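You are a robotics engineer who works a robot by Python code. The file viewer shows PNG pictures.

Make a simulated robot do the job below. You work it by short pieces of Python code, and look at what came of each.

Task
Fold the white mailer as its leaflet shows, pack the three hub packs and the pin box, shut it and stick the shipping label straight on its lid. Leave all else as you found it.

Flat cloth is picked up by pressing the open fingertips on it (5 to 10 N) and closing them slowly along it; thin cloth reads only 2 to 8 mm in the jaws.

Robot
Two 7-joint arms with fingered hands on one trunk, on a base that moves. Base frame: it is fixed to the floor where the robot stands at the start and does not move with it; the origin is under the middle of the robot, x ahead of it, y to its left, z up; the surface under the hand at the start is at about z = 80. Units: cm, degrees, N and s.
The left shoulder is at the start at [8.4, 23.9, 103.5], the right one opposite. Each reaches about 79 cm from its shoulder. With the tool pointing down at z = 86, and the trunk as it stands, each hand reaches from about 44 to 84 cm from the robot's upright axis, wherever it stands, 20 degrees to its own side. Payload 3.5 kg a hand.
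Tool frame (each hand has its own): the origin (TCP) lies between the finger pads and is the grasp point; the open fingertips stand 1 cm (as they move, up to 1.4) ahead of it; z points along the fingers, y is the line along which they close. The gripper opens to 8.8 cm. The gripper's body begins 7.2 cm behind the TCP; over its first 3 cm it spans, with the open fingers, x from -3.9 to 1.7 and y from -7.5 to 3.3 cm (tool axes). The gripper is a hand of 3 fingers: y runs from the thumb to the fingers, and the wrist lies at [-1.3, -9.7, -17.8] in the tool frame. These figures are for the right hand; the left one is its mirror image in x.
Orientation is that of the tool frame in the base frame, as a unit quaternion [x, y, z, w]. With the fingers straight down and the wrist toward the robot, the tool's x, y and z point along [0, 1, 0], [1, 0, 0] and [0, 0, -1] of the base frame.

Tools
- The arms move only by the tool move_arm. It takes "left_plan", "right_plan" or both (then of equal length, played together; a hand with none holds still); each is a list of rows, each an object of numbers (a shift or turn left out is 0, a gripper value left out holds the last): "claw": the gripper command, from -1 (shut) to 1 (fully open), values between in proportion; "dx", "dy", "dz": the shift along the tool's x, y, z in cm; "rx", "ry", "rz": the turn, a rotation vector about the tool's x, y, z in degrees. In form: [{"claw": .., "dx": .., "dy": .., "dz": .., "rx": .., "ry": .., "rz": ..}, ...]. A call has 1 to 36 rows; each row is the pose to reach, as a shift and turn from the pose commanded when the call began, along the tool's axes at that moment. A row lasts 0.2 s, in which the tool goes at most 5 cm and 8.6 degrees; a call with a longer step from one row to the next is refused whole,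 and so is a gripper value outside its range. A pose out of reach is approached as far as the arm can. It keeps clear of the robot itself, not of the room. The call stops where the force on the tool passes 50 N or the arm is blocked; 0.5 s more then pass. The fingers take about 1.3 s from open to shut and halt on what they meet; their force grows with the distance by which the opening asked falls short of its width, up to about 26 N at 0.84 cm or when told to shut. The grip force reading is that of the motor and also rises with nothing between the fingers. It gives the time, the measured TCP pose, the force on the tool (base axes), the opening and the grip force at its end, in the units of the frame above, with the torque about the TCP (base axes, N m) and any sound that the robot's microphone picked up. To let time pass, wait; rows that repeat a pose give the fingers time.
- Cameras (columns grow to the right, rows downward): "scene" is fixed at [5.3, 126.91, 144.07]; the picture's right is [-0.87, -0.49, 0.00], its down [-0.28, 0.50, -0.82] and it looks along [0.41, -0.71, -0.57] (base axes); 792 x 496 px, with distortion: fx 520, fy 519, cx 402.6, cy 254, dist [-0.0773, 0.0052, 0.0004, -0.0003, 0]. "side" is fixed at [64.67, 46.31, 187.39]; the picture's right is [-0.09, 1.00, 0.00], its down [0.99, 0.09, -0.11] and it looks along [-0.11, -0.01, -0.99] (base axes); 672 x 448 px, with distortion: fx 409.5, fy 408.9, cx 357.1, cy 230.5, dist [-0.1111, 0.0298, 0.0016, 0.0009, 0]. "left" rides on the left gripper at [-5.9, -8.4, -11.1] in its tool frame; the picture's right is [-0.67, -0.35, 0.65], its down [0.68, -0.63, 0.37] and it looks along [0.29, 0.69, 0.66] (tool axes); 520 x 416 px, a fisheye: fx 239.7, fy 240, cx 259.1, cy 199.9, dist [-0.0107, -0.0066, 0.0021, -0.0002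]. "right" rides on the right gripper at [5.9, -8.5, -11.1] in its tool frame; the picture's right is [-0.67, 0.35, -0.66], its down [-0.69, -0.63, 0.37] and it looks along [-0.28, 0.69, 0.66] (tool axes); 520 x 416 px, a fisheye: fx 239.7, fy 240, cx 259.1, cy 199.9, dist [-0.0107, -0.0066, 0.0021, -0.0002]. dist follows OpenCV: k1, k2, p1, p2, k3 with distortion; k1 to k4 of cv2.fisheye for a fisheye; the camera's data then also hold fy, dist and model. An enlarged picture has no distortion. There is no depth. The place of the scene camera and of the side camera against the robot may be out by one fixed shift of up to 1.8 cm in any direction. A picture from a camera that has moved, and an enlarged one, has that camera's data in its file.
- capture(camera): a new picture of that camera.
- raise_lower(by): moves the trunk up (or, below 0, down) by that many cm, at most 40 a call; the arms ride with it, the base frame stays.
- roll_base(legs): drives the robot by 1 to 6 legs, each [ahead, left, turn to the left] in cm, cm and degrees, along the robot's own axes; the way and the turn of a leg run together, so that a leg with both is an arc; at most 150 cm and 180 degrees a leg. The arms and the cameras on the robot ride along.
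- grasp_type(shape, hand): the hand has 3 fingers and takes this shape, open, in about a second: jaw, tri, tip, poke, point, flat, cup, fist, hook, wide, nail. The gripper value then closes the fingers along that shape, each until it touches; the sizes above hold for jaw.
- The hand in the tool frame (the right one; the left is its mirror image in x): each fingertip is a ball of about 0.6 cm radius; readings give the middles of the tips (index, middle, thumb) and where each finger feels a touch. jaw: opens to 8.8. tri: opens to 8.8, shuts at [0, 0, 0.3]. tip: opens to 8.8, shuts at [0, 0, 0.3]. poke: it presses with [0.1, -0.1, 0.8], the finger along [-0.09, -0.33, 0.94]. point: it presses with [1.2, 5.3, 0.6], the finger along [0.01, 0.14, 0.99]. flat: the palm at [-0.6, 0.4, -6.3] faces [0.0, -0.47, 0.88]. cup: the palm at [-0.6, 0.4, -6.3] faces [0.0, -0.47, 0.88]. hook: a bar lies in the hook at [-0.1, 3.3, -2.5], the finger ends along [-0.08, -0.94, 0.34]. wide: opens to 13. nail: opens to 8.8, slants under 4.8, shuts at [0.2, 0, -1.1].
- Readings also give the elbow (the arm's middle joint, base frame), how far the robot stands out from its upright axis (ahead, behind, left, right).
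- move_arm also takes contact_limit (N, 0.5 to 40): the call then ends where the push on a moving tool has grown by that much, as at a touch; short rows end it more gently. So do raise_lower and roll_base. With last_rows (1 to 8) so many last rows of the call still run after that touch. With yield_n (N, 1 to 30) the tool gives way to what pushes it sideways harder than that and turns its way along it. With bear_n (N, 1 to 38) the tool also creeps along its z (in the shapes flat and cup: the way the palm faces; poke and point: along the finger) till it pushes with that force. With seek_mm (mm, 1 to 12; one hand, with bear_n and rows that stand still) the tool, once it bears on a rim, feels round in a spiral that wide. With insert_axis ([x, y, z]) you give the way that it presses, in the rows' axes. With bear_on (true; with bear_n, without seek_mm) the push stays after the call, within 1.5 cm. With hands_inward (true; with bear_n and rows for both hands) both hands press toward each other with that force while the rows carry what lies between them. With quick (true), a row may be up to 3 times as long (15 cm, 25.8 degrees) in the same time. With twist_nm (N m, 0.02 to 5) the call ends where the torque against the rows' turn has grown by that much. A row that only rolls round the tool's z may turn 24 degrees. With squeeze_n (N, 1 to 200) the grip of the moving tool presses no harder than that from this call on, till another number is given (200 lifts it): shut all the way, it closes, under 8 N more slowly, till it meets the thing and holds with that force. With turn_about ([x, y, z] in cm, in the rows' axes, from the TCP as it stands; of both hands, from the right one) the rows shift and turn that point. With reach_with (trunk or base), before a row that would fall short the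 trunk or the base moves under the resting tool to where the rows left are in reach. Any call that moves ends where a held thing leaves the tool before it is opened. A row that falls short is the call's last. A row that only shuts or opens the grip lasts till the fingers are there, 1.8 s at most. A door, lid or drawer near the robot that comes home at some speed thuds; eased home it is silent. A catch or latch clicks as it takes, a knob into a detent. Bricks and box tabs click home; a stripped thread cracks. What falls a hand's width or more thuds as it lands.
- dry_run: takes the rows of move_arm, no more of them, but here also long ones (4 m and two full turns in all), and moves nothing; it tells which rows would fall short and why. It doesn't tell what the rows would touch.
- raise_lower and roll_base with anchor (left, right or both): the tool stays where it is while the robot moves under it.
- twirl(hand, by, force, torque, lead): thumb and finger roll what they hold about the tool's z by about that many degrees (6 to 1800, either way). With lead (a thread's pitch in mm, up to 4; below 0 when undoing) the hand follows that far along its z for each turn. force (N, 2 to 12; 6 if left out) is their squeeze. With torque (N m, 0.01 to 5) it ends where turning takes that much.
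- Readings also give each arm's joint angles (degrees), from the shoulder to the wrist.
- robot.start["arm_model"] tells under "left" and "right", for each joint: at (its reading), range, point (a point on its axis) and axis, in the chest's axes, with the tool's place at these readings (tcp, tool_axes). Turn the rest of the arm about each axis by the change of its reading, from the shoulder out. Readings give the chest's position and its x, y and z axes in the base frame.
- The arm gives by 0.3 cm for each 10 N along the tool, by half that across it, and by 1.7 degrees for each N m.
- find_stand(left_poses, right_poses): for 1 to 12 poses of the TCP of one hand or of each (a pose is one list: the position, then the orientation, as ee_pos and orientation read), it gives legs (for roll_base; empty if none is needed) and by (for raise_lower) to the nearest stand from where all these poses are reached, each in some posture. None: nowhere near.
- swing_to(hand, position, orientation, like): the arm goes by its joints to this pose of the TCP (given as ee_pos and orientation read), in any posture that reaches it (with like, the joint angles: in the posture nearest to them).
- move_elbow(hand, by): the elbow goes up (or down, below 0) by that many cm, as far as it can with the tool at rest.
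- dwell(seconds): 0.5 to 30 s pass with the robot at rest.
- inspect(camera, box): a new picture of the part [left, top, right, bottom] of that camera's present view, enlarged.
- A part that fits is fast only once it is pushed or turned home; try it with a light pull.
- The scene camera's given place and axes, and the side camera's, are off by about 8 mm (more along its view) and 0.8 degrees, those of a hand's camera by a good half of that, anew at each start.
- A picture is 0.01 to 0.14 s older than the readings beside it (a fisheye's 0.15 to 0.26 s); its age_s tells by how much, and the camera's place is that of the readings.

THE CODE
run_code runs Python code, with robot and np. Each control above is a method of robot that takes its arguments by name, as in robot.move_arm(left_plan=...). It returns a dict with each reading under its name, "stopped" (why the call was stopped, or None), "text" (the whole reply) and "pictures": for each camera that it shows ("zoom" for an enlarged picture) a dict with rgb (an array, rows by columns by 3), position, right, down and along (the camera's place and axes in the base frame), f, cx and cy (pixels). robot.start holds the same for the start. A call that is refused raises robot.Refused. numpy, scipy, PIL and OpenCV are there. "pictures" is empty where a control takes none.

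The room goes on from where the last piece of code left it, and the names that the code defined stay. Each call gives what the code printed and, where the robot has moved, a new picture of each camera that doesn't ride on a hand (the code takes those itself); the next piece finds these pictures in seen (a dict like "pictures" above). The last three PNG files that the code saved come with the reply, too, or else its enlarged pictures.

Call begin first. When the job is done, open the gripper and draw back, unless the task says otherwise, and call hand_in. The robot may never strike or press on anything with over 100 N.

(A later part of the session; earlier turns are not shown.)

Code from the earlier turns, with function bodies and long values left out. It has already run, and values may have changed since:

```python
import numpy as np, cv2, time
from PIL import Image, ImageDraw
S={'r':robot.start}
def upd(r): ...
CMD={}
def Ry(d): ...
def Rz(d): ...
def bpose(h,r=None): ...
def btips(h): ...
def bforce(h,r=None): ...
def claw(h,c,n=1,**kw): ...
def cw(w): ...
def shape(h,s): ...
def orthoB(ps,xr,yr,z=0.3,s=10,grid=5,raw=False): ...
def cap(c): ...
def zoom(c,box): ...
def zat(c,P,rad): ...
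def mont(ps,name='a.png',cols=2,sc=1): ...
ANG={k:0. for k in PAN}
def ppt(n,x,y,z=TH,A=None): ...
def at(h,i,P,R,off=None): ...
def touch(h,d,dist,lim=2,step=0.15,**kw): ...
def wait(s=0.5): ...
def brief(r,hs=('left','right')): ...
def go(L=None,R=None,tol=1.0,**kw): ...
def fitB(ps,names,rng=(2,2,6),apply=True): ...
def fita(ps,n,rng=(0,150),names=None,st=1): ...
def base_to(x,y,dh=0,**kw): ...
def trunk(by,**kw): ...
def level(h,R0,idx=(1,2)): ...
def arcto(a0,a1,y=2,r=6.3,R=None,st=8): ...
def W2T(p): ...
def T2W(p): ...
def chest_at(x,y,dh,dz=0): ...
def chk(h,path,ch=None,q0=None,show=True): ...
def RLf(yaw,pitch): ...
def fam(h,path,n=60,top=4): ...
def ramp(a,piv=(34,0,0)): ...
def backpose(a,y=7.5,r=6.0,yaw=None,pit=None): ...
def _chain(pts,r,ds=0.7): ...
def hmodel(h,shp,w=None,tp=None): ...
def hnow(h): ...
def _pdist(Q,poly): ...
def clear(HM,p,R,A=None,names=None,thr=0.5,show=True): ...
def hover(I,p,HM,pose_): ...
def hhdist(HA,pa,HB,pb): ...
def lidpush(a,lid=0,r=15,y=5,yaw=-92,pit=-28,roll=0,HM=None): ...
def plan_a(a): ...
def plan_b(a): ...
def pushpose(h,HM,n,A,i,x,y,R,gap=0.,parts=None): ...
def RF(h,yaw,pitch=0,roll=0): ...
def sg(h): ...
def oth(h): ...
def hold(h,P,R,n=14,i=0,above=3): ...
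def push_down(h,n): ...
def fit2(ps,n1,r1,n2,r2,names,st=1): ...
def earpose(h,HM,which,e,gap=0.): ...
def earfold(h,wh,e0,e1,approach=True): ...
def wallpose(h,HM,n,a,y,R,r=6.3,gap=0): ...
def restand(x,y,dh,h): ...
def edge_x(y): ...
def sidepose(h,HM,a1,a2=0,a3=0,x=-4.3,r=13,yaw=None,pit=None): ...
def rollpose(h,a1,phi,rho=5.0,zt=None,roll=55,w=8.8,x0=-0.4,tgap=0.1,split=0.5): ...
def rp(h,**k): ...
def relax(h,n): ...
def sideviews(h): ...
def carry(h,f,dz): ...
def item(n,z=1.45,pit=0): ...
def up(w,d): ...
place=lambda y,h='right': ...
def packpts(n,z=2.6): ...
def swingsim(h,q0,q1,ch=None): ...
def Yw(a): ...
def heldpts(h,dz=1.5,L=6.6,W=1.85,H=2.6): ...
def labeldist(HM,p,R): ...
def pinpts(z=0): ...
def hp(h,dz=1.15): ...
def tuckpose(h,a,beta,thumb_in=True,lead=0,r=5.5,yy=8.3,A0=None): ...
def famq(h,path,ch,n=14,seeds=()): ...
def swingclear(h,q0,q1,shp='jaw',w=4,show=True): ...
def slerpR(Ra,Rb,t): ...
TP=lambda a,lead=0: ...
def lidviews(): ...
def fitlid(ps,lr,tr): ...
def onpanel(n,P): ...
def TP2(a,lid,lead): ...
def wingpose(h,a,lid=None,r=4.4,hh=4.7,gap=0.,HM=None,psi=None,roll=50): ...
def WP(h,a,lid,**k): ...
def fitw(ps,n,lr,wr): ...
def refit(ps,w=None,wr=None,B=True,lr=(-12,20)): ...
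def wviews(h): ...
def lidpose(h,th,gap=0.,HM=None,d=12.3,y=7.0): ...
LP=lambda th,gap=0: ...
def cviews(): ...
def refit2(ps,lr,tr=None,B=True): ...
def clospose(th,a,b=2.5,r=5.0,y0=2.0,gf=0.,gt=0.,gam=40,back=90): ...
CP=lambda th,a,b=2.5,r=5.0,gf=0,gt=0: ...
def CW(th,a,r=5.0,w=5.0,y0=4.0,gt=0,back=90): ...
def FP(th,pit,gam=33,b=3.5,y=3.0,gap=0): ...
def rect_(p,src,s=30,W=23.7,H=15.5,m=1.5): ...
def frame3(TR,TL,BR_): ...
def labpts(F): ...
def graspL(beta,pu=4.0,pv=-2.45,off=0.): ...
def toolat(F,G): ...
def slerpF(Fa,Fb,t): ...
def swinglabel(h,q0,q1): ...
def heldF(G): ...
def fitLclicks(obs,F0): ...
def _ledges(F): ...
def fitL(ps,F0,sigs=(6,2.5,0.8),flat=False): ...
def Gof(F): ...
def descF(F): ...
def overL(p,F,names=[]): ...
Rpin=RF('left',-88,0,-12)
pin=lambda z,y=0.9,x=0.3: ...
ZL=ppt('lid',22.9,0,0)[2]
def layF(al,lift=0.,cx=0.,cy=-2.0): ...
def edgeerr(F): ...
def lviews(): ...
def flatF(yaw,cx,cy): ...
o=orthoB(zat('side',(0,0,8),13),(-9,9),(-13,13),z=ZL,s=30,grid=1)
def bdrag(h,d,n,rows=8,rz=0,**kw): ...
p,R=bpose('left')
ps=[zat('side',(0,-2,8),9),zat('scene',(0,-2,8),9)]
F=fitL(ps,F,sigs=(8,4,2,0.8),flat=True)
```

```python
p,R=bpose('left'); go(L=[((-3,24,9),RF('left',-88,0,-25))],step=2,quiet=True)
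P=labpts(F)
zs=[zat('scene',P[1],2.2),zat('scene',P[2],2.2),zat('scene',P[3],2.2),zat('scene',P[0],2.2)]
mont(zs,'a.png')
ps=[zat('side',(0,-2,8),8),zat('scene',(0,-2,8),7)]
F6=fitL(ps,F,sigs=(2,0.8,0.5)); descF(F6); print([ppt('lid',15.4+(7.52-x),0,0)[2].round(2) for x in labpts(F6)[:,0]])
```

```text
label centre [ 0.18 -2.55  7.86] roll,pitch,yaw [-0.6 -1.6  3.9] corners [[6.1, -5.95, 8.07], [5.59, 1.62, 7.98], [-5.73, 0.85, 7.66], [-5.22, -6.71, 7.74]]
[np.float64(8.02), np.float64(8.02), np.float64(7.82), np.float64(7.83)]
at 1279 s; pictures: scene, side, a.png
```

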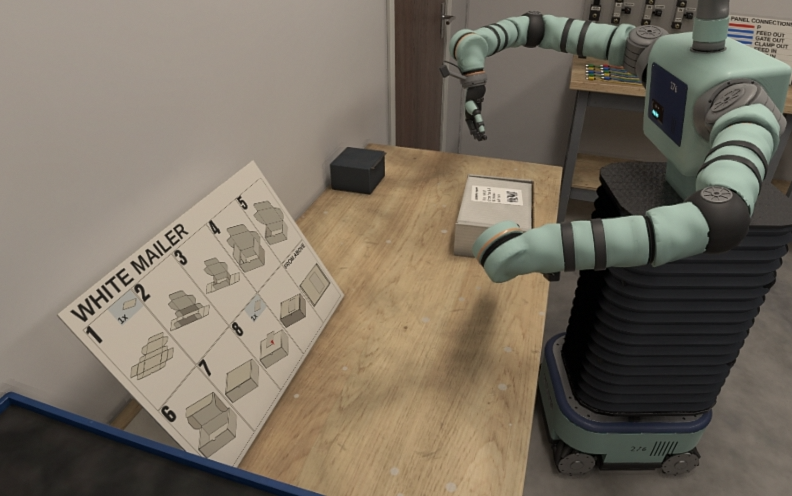

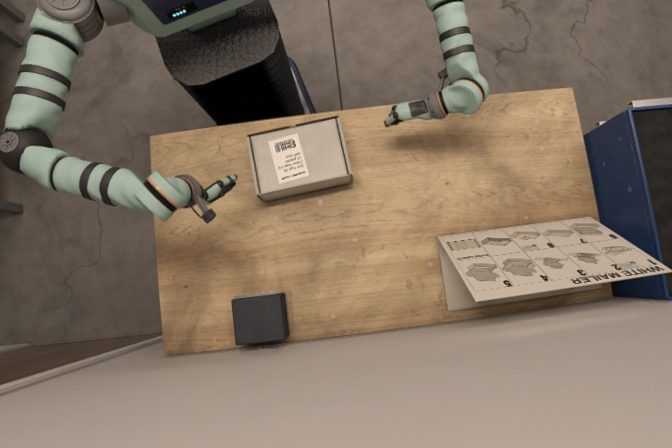

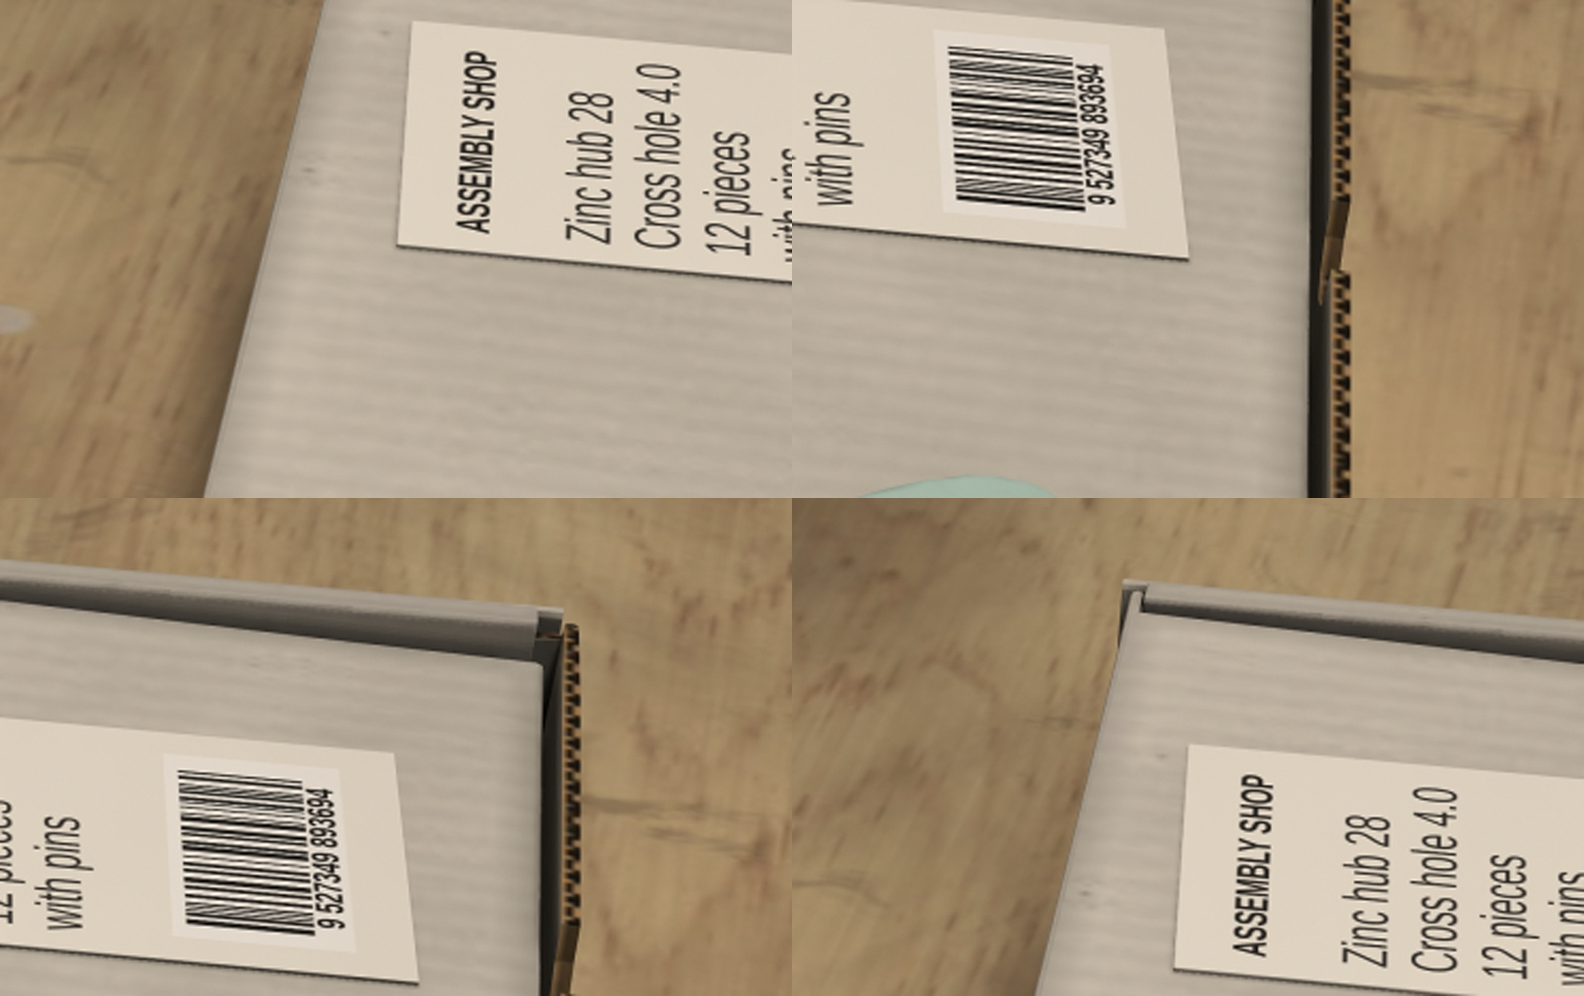

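```python
shape('left','nail'); claw('left',cw(3.0),3); print(S['r']['left_fingertips'],S['r']['left_width'])
Rn=RF('left',-90,0,6)
npos=lambda z,y,x=-4.2: at('left',0,(x,y,z),Rn)
chk('left',[((-3,14,13),Rpin),npos(11,-7.6),npos(8.6,-7.6)])
go(L=[((-3,14,13),Rpin),npos(11.5,-5)],step=2,quiet=True); print(hhdist(hnow('right'),bpose('right'),hmodel('left','jaw',3),npos(8.6,-7.6)))
go(L=[npos(9.3,-7.6)],step=0.6,quiet=True)
r=touch('left',(0,0,-1),1.3,lim=1.5,step=0.06); print(btips('left'), bforce('left',wait(0.6)), S['r'].get('left_touch'))
c=cap('left'); z=zoom('left',[220,180,340,290]); zr=zat('right',(-4.2,-7,8.3),3.5)
mont([z,zr],'a.png')
```

```text
[[-0.05, 2.15, -1.1], [0.8, -0.26, -4.01], [-0.05, -2.24, -1.07]] 3.01
  e=0.0 mg=48 [ 61.  74. -52.  96. -71.  81.  82.] elbow [-29.  36.  30.] wrist [-2. 27. 28.]
  e=0.0 mg=35 [  80.   49.  -69.  109. -103.   71.  132.] elbow [-17.  27.  30.] wrist [-3.  2. 29.]
  e=0.0 mg=36 [  78.   48.  -71.  108. -104.   69.  131.] elbow [-18.  27.  29.] wrist [-3.  2. 26.]
(9.3, np.str_('middle'), np.str_('middle'))
t=1292 STOP: stopped in row 22 (left hand): the force on the tool changed by as much as was asked; the commanded pose now l [l p=[-4.38 -5.17  7.47] F=[-0.4 -0.1  1.2] w=3.05 g=0.0]
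  | left_touch: [[-0.41, 1.76, -0.49], -, -]
[[-4.44 -7.42  8.35]
 [-3.59 -5.31 11.49]
 [-4.42 -3.05  8.76]] [0.16 0.16 0.1 ] [[-0.37, 1.88, -0.44], None, None]
at 1293 s; pictures: scene, side, a.png
```

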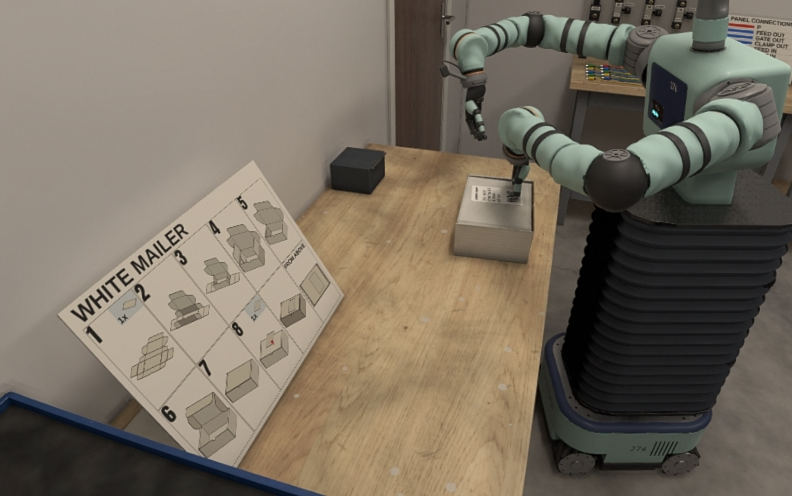

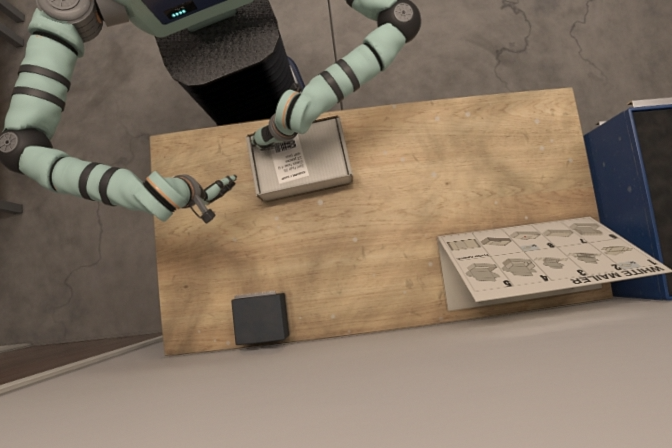

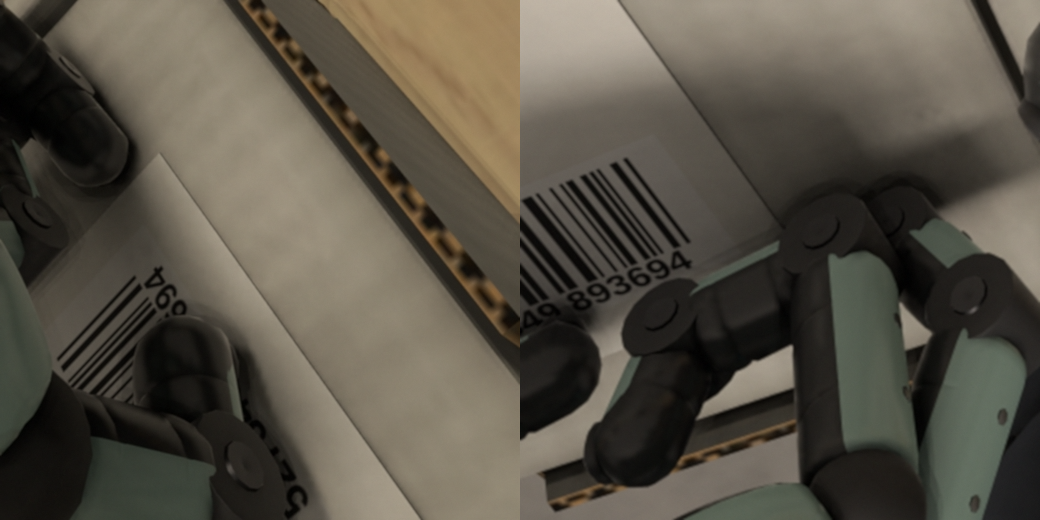

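```python
bdrag('left',(0,0,0),2.0,rows=4); print(btips('left')[0])
ims=[]
for k in range(3):
    bdrag('left',(0,0.4,0),2.0,rows=5); print(btips('left')[0],bforce('left',wait(0.6)))
    a=zat('side',(0,-2,8),9); Fk=fitL([a],F,sigs=(8,4,2,0.8),flat=True); descF(Fk); ims.append(zoom('left',[220,180,340,290]))
    if abs(Fk[1][1]-F[1][1])>0.25: break
mont(ims+[overL(a,Fk,['lid'])],'a.png')
```

```text
t=1294 [l p=[-4.2  -5.09  7.51] F=[0.3 0.5 2.9] w=2.99 g=0.1]
  | left_touch: [[-0.4, 1.78, -0.44], -, -]
[-4.27 -7.33  8.39]
t=1296 [l p=[-4.32 -4.83  7.6 ] F=[-0.3 -1.9  1.8] w=3.09 g=0.1]
  | left_touch: [[-0.38, 1.94, -0.36], -, -]
[-4.46 -7.09  8.42] [-0.38 -2.4   0.5 ]
label centre [ 0.23 -2.54  7.95] roll,pitch,yaw [-0.  -0.9  3.6] corners [[6.13, -5.96, 8.04], [5.65, 1.6, 8.03], [-5.67, 0.89, 7.85], [-5.2, -6.67, 7.86]]
t=1298 [l p=[-4.31 -4.29  7.41] F=[-0.9 -2.2  1.3] w=3.04 g=0.0]
  | left_touch: [[-0.1, 1.77, -0.49], -, -]
[-4.46 -6.52  8.33] [ 0.32 -2.21  1.6 ]
label centre [ 0.2  -2.08  7.95] roll,pitch,yaw [-0.  -0.9  2.7] corners [[6.05, -5.6, 8.04], [5.68, 1.97, 8.03], [-5.65, 1.43, 7.85], [-5.29, -6.14, 7.86]]
at 1298 s; pictures: scene, side, a.png
```

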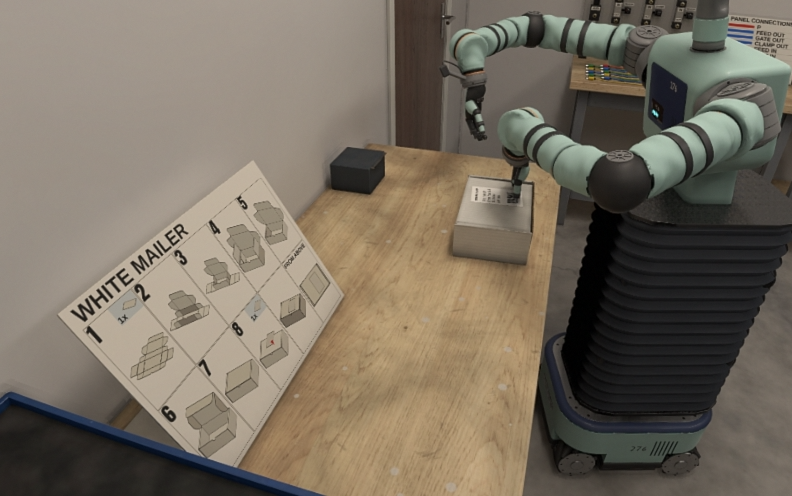

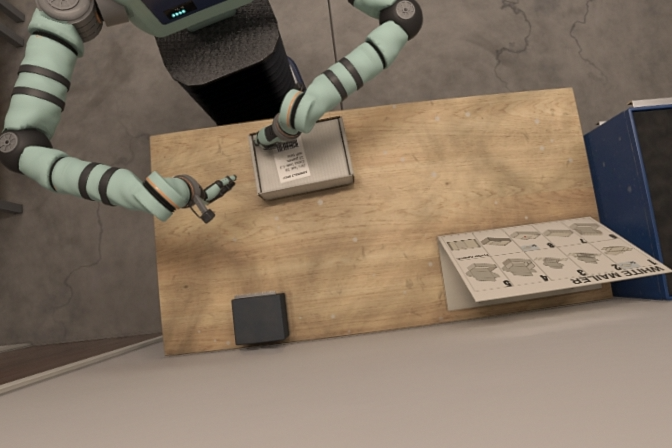

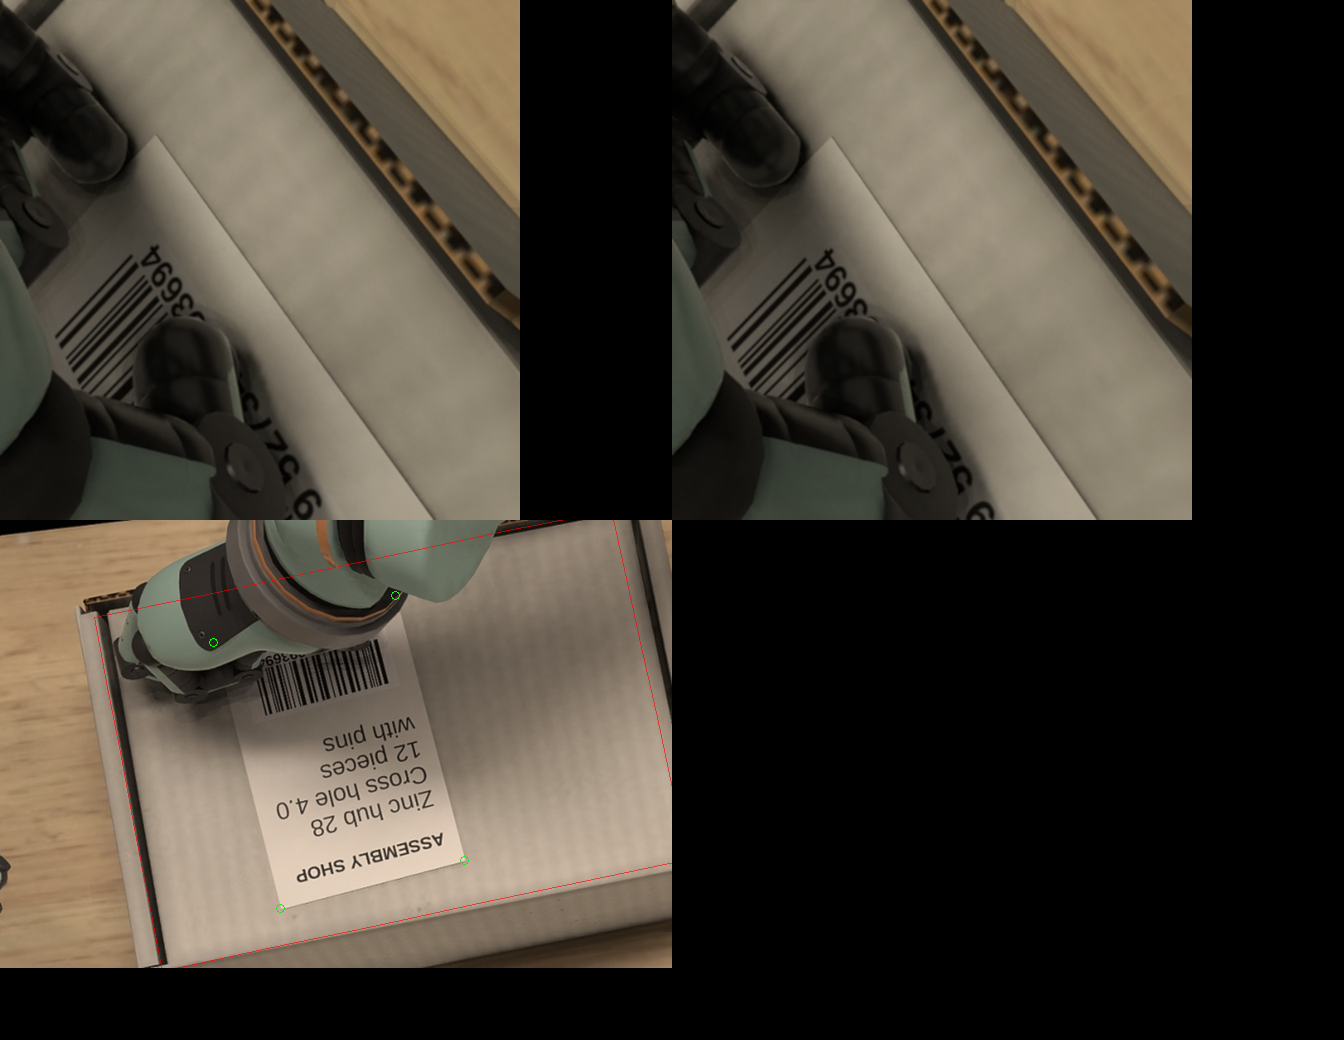

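```python
p,R=bpose('left'); go(L=[(p+[0,-0.5,0.05],R),(p+[0,-0.6,1.2],R)],step=0.15,quiet=True); go(L=[(p+[0,4,5],R),((-3,16,13),Rpin)],step=2,quiet=True)
shape('left','poke')
ps=[zat('side',(0,0,8),13),zat('scene',(0,0,8),13)]
fitB(ps,['soL','soR','stL','stR','lid'],rng=(0.8,0.8,1.5))
F=fitL([zat('side',(0,-2,8),9)],F,sigs=(6,2.5,0.8),flat=True); descF(F)
def presspt(u,v,n=8):
    P=F[1]+F[0]@[u,v,0]
    go(L=[pin(P[2]+1.6,y=P[1],x=P[0])],step=2,quiet=True); go(L=[pin(P[2]+0.75,y=P[1],x=P[0])],step=0.4,quiet=True)
    r=upd(robot.move_arm(left_plan=[{'dx':0.}]*9,bear_n=n)); CMD['left']=None
    print((u,v),'tip',btips('left')[0].round(2),'F',bforce('left').round(1),[l for l in r['text'].split('\n') if 'heard' in l],r['stopped'] or '')
    p,R=bpose('left'); go(L=[(p+[0,0,1.2],R)],step=0.4,quiet=True)
for u,v in ((0,0),(4.3,2.5),(4.3,0),(4.3,-2.5),(0,-2.5),(-4.3,-2.5),(-4.3,0),(-4.3,2.5),(0,2.5),(2.2,0),(-2.2,0)): presspt(u,v)
p,R=bpose('left'); go(L=[(p+[0,3,4],R),((-3,22,14),RF('left',-88,0,-20))],step=2,quiet=True)
ps=[zat('side',(0,0,8),13),zat('scene',(0,0,6),13)]; mont(ps,'a.png')
```

```text
blank moved by [ 0.01  0.46 -1.02] now [36.54 30.2  80.  ] 17.32
label centre [ 0.26 -2.54  7.95] roll,pitch,yaw [-0.  -0.9  3.8] corners [[6.17, -5.94, 8.04], [5.67, 1.62, 8.03], [-5.65, 0.87, 7.85], [-5.15, -6.7, 7.86]]
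(0, 0) tip [ 0.28 -2.55  8.43] F [-0.2 -0.6  7.6] [] 
(4.3, 2.5) tip [4.47 0.35 8.55] F [-1.9 -0.3  8.5] [] 
(4.3, 0) tip [ 4.66 -2.31  8.47] F [-1.   0.   7.6] [] 
(4.3, -2.5) tip [ 4.85 -4.6   8.53] F [-0.4 -1.3  7.1] [] 
(0, -2.5) tip [ 0.28 -5.12  8.67] F [-0.1  2.6  6.8] [] 
(-4.3, -2.5) tip [-3.97 -5.56  8.28] F [ 0.5 -0.5  9.3] [] 
(-4.3, 0) tip [-3.88 -3.03  8.52] F [-2.2  1.   6.7] [] 
(-4.3, 2.5) tip [-4.11 -0.04  8.22] F [ 0.4 -1.3  7. ] [] 
(0, 2.5) tip [ 0.17 -0.12  8.34] F [-0.7  3.2  7.9] [] 
(2.2, 0) tip [ 2.43 -2.65  8.47] F [-0.6 -0.3  8.9] [] 
(-2.2, 0) tip [-1.93 -2.67  8.44] F [ 0.2 -1.1  7.7] []
at 1367 s; pictures: scene, side, a.png
```

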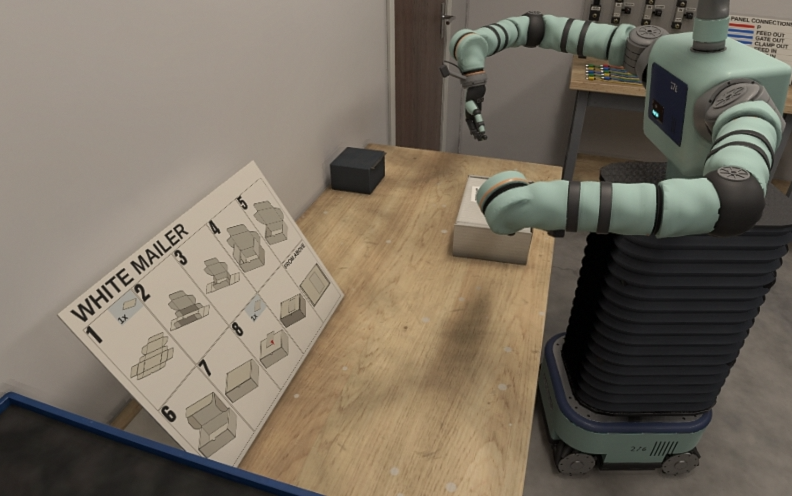

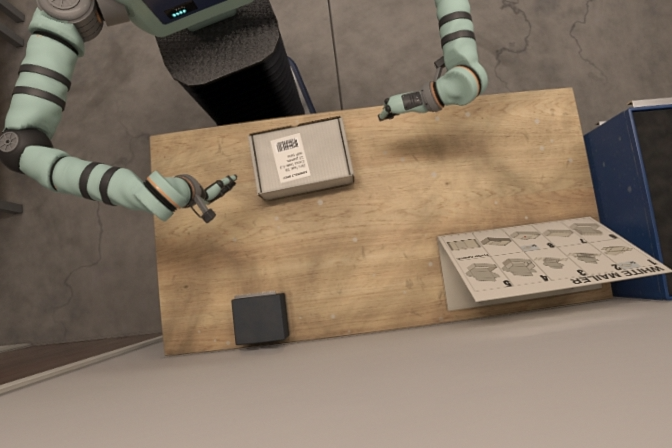

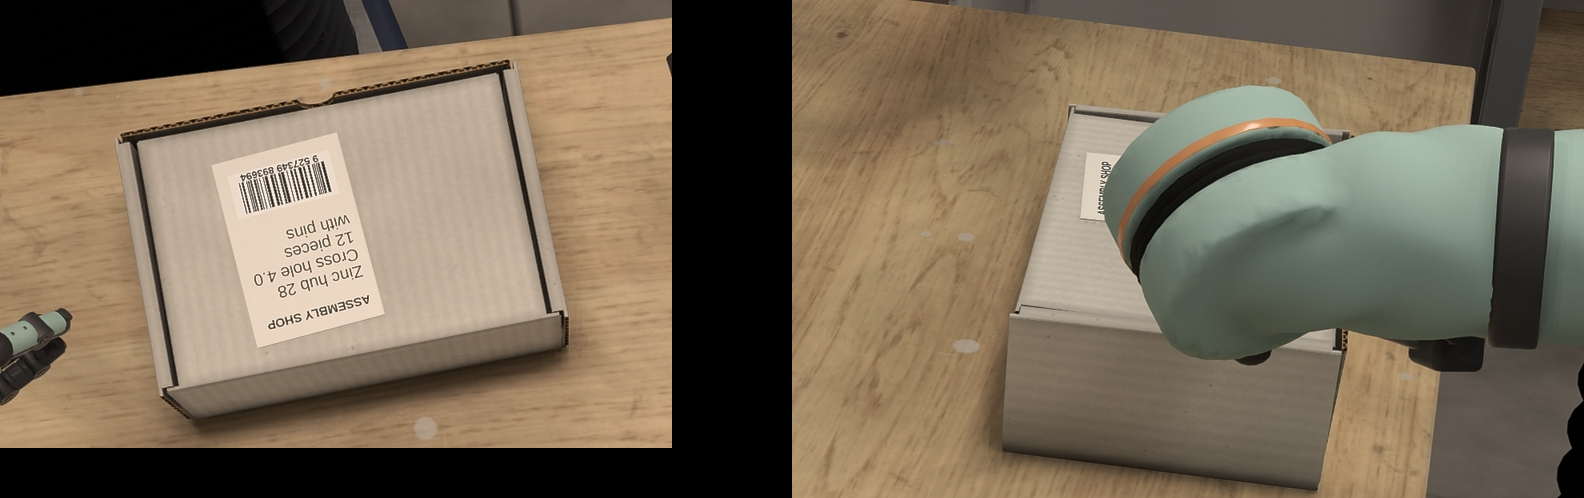

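```python
shape('left','jaw'); claw('right',1,2); claw('left',1,2)
pl,Rl=bpose('left'); pr_,Rr_=bpose('right')
go(L=[(pl+[-2,6,4],Rl)],R=[(pr_+[-3,-10,4],Rr_)],step=2.5,tol=3,quiet=True)
base_to(-66,-12,5); trunk(6); brief(S['r'])
wait(10)
ps=[zat('side',(0,0,6),14),zat('scene',(0,0,4),13)]
fitB(ps,['soL','soR','stL','stR'],rng=(0.8,0.8,1.5))
fita(ps,'front',(82,92),st=0.5); fit2(ps,'back',(86,93),'lid',(80,98),['back','lid'],st=0.5); print({k:ANG[k] for k in('front','back','lid')})
F=fitL([zat('side',(0,-2,8),9),zat('scene',(0,-2,8),8)],F,sigs=(6,2.5,0.8),flat=True); descF(F)
o=orthoB(ps[0],(-9.5,9.5),(-13,13),z=7.92,s=26,grid=1)
mont([o,ps[1]],'a.png')
c=cap('side'); s0=robot.start['pictures']['side']['rgb']
df=np.abs(c['rgb'].astype(int)-s0.astype(int)).sum(2).clip(0,255).astype(np.uint8)
c2=cap('scene'); df2=np.abs(c2['rgb'].astype(int)-robot.start['pictures']['scene']['rgb'].astype(int)).sum(2).clip(0,255).astype(np.uint8)
mont([Image.fromarray(df).convert('RGB'),Image.fromarray(df2).convert('RGB')],'b.png')
```

```text
robot at [-66.29 -11.89   5.08]
trunk [-26.9, 18.6] chest [-65.91 -11.94  39.17] 
t=1376 [l p=[-22.22  28.83  24.12] F=[ 0.6 -0.6  0.8] w=8.69 g=0.0] [r p=[-20.02 -24.78  27.11] F=[-0.8  0.7  0.7] w=8.59 g=0.0]
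blank moved by [ 0.02 -0.    0.06] now [36.56 30.21 80.  ] 17.38
{'front': 89.5, 'back': 91.0, 'lid': 90.0}
label centre [ 0.2  -2.53  7.95] roll,pitch,yaw [-0.  -0.9  3.6] corners [[6.1, -5.95, 8.04], [5.62, 1.61, 8.03], [-5.7, 0.9, 7.85], [-5.22, -6.67, 7.86]]
at 1386 s; pictures: scene, side, a.png, b.png
```

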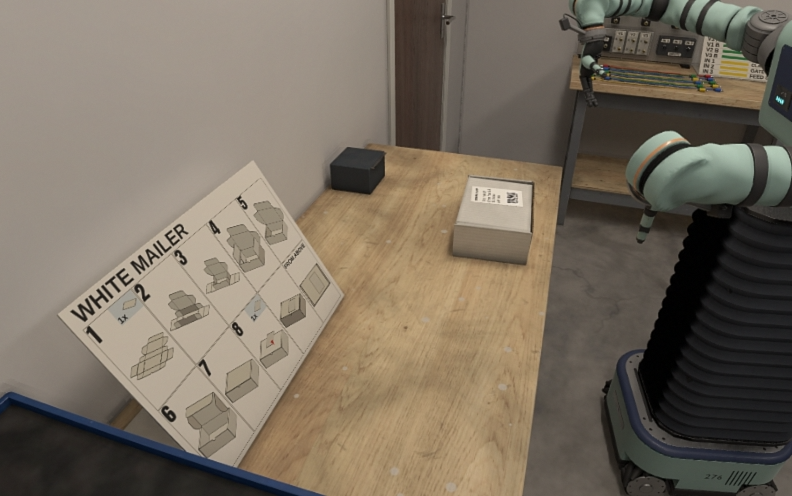

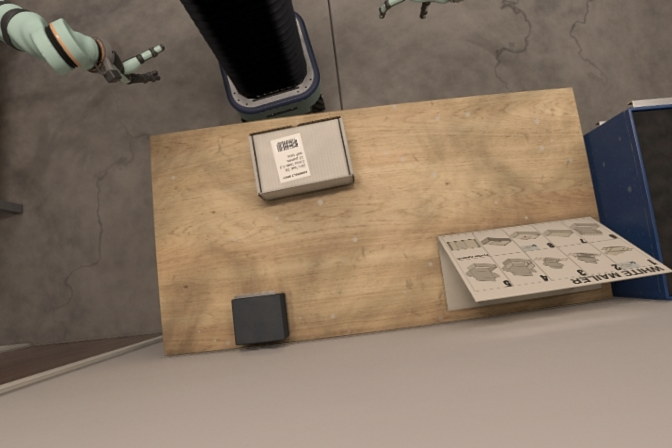

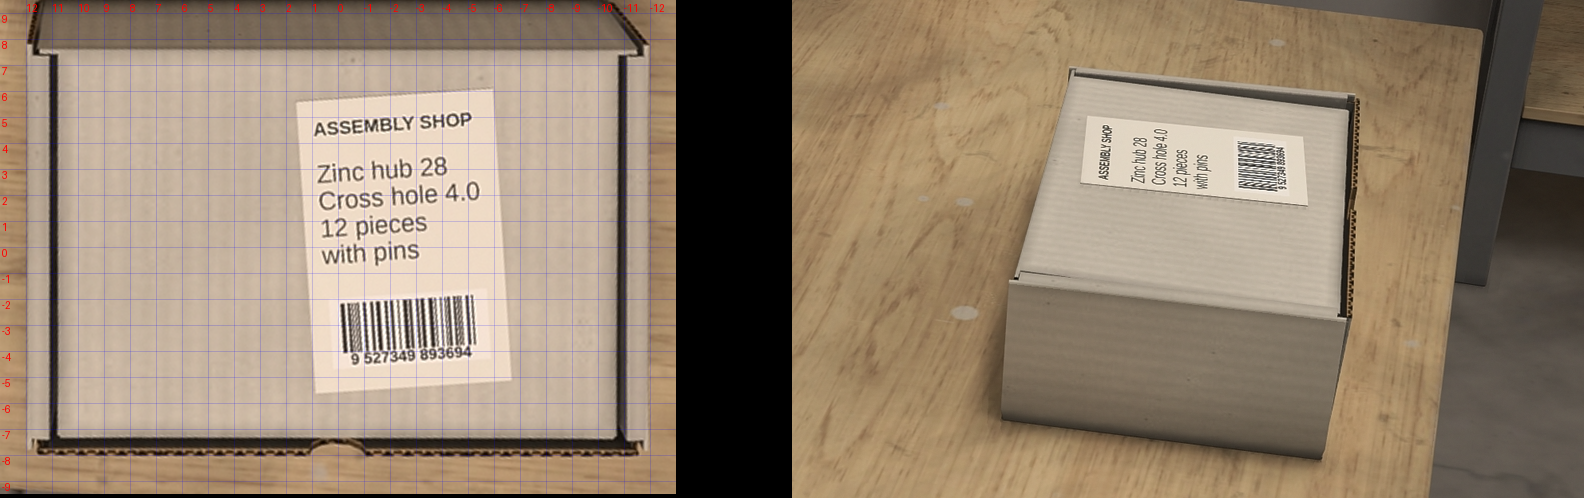

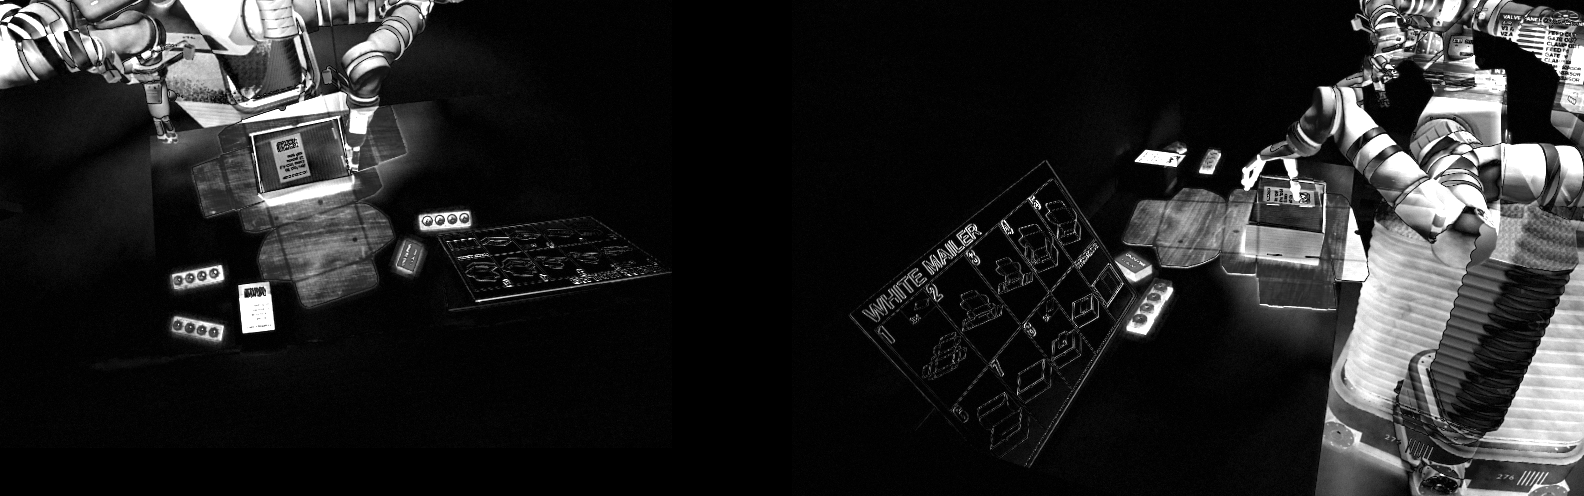

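Request:
hand_in()

```text
Handed in.
```

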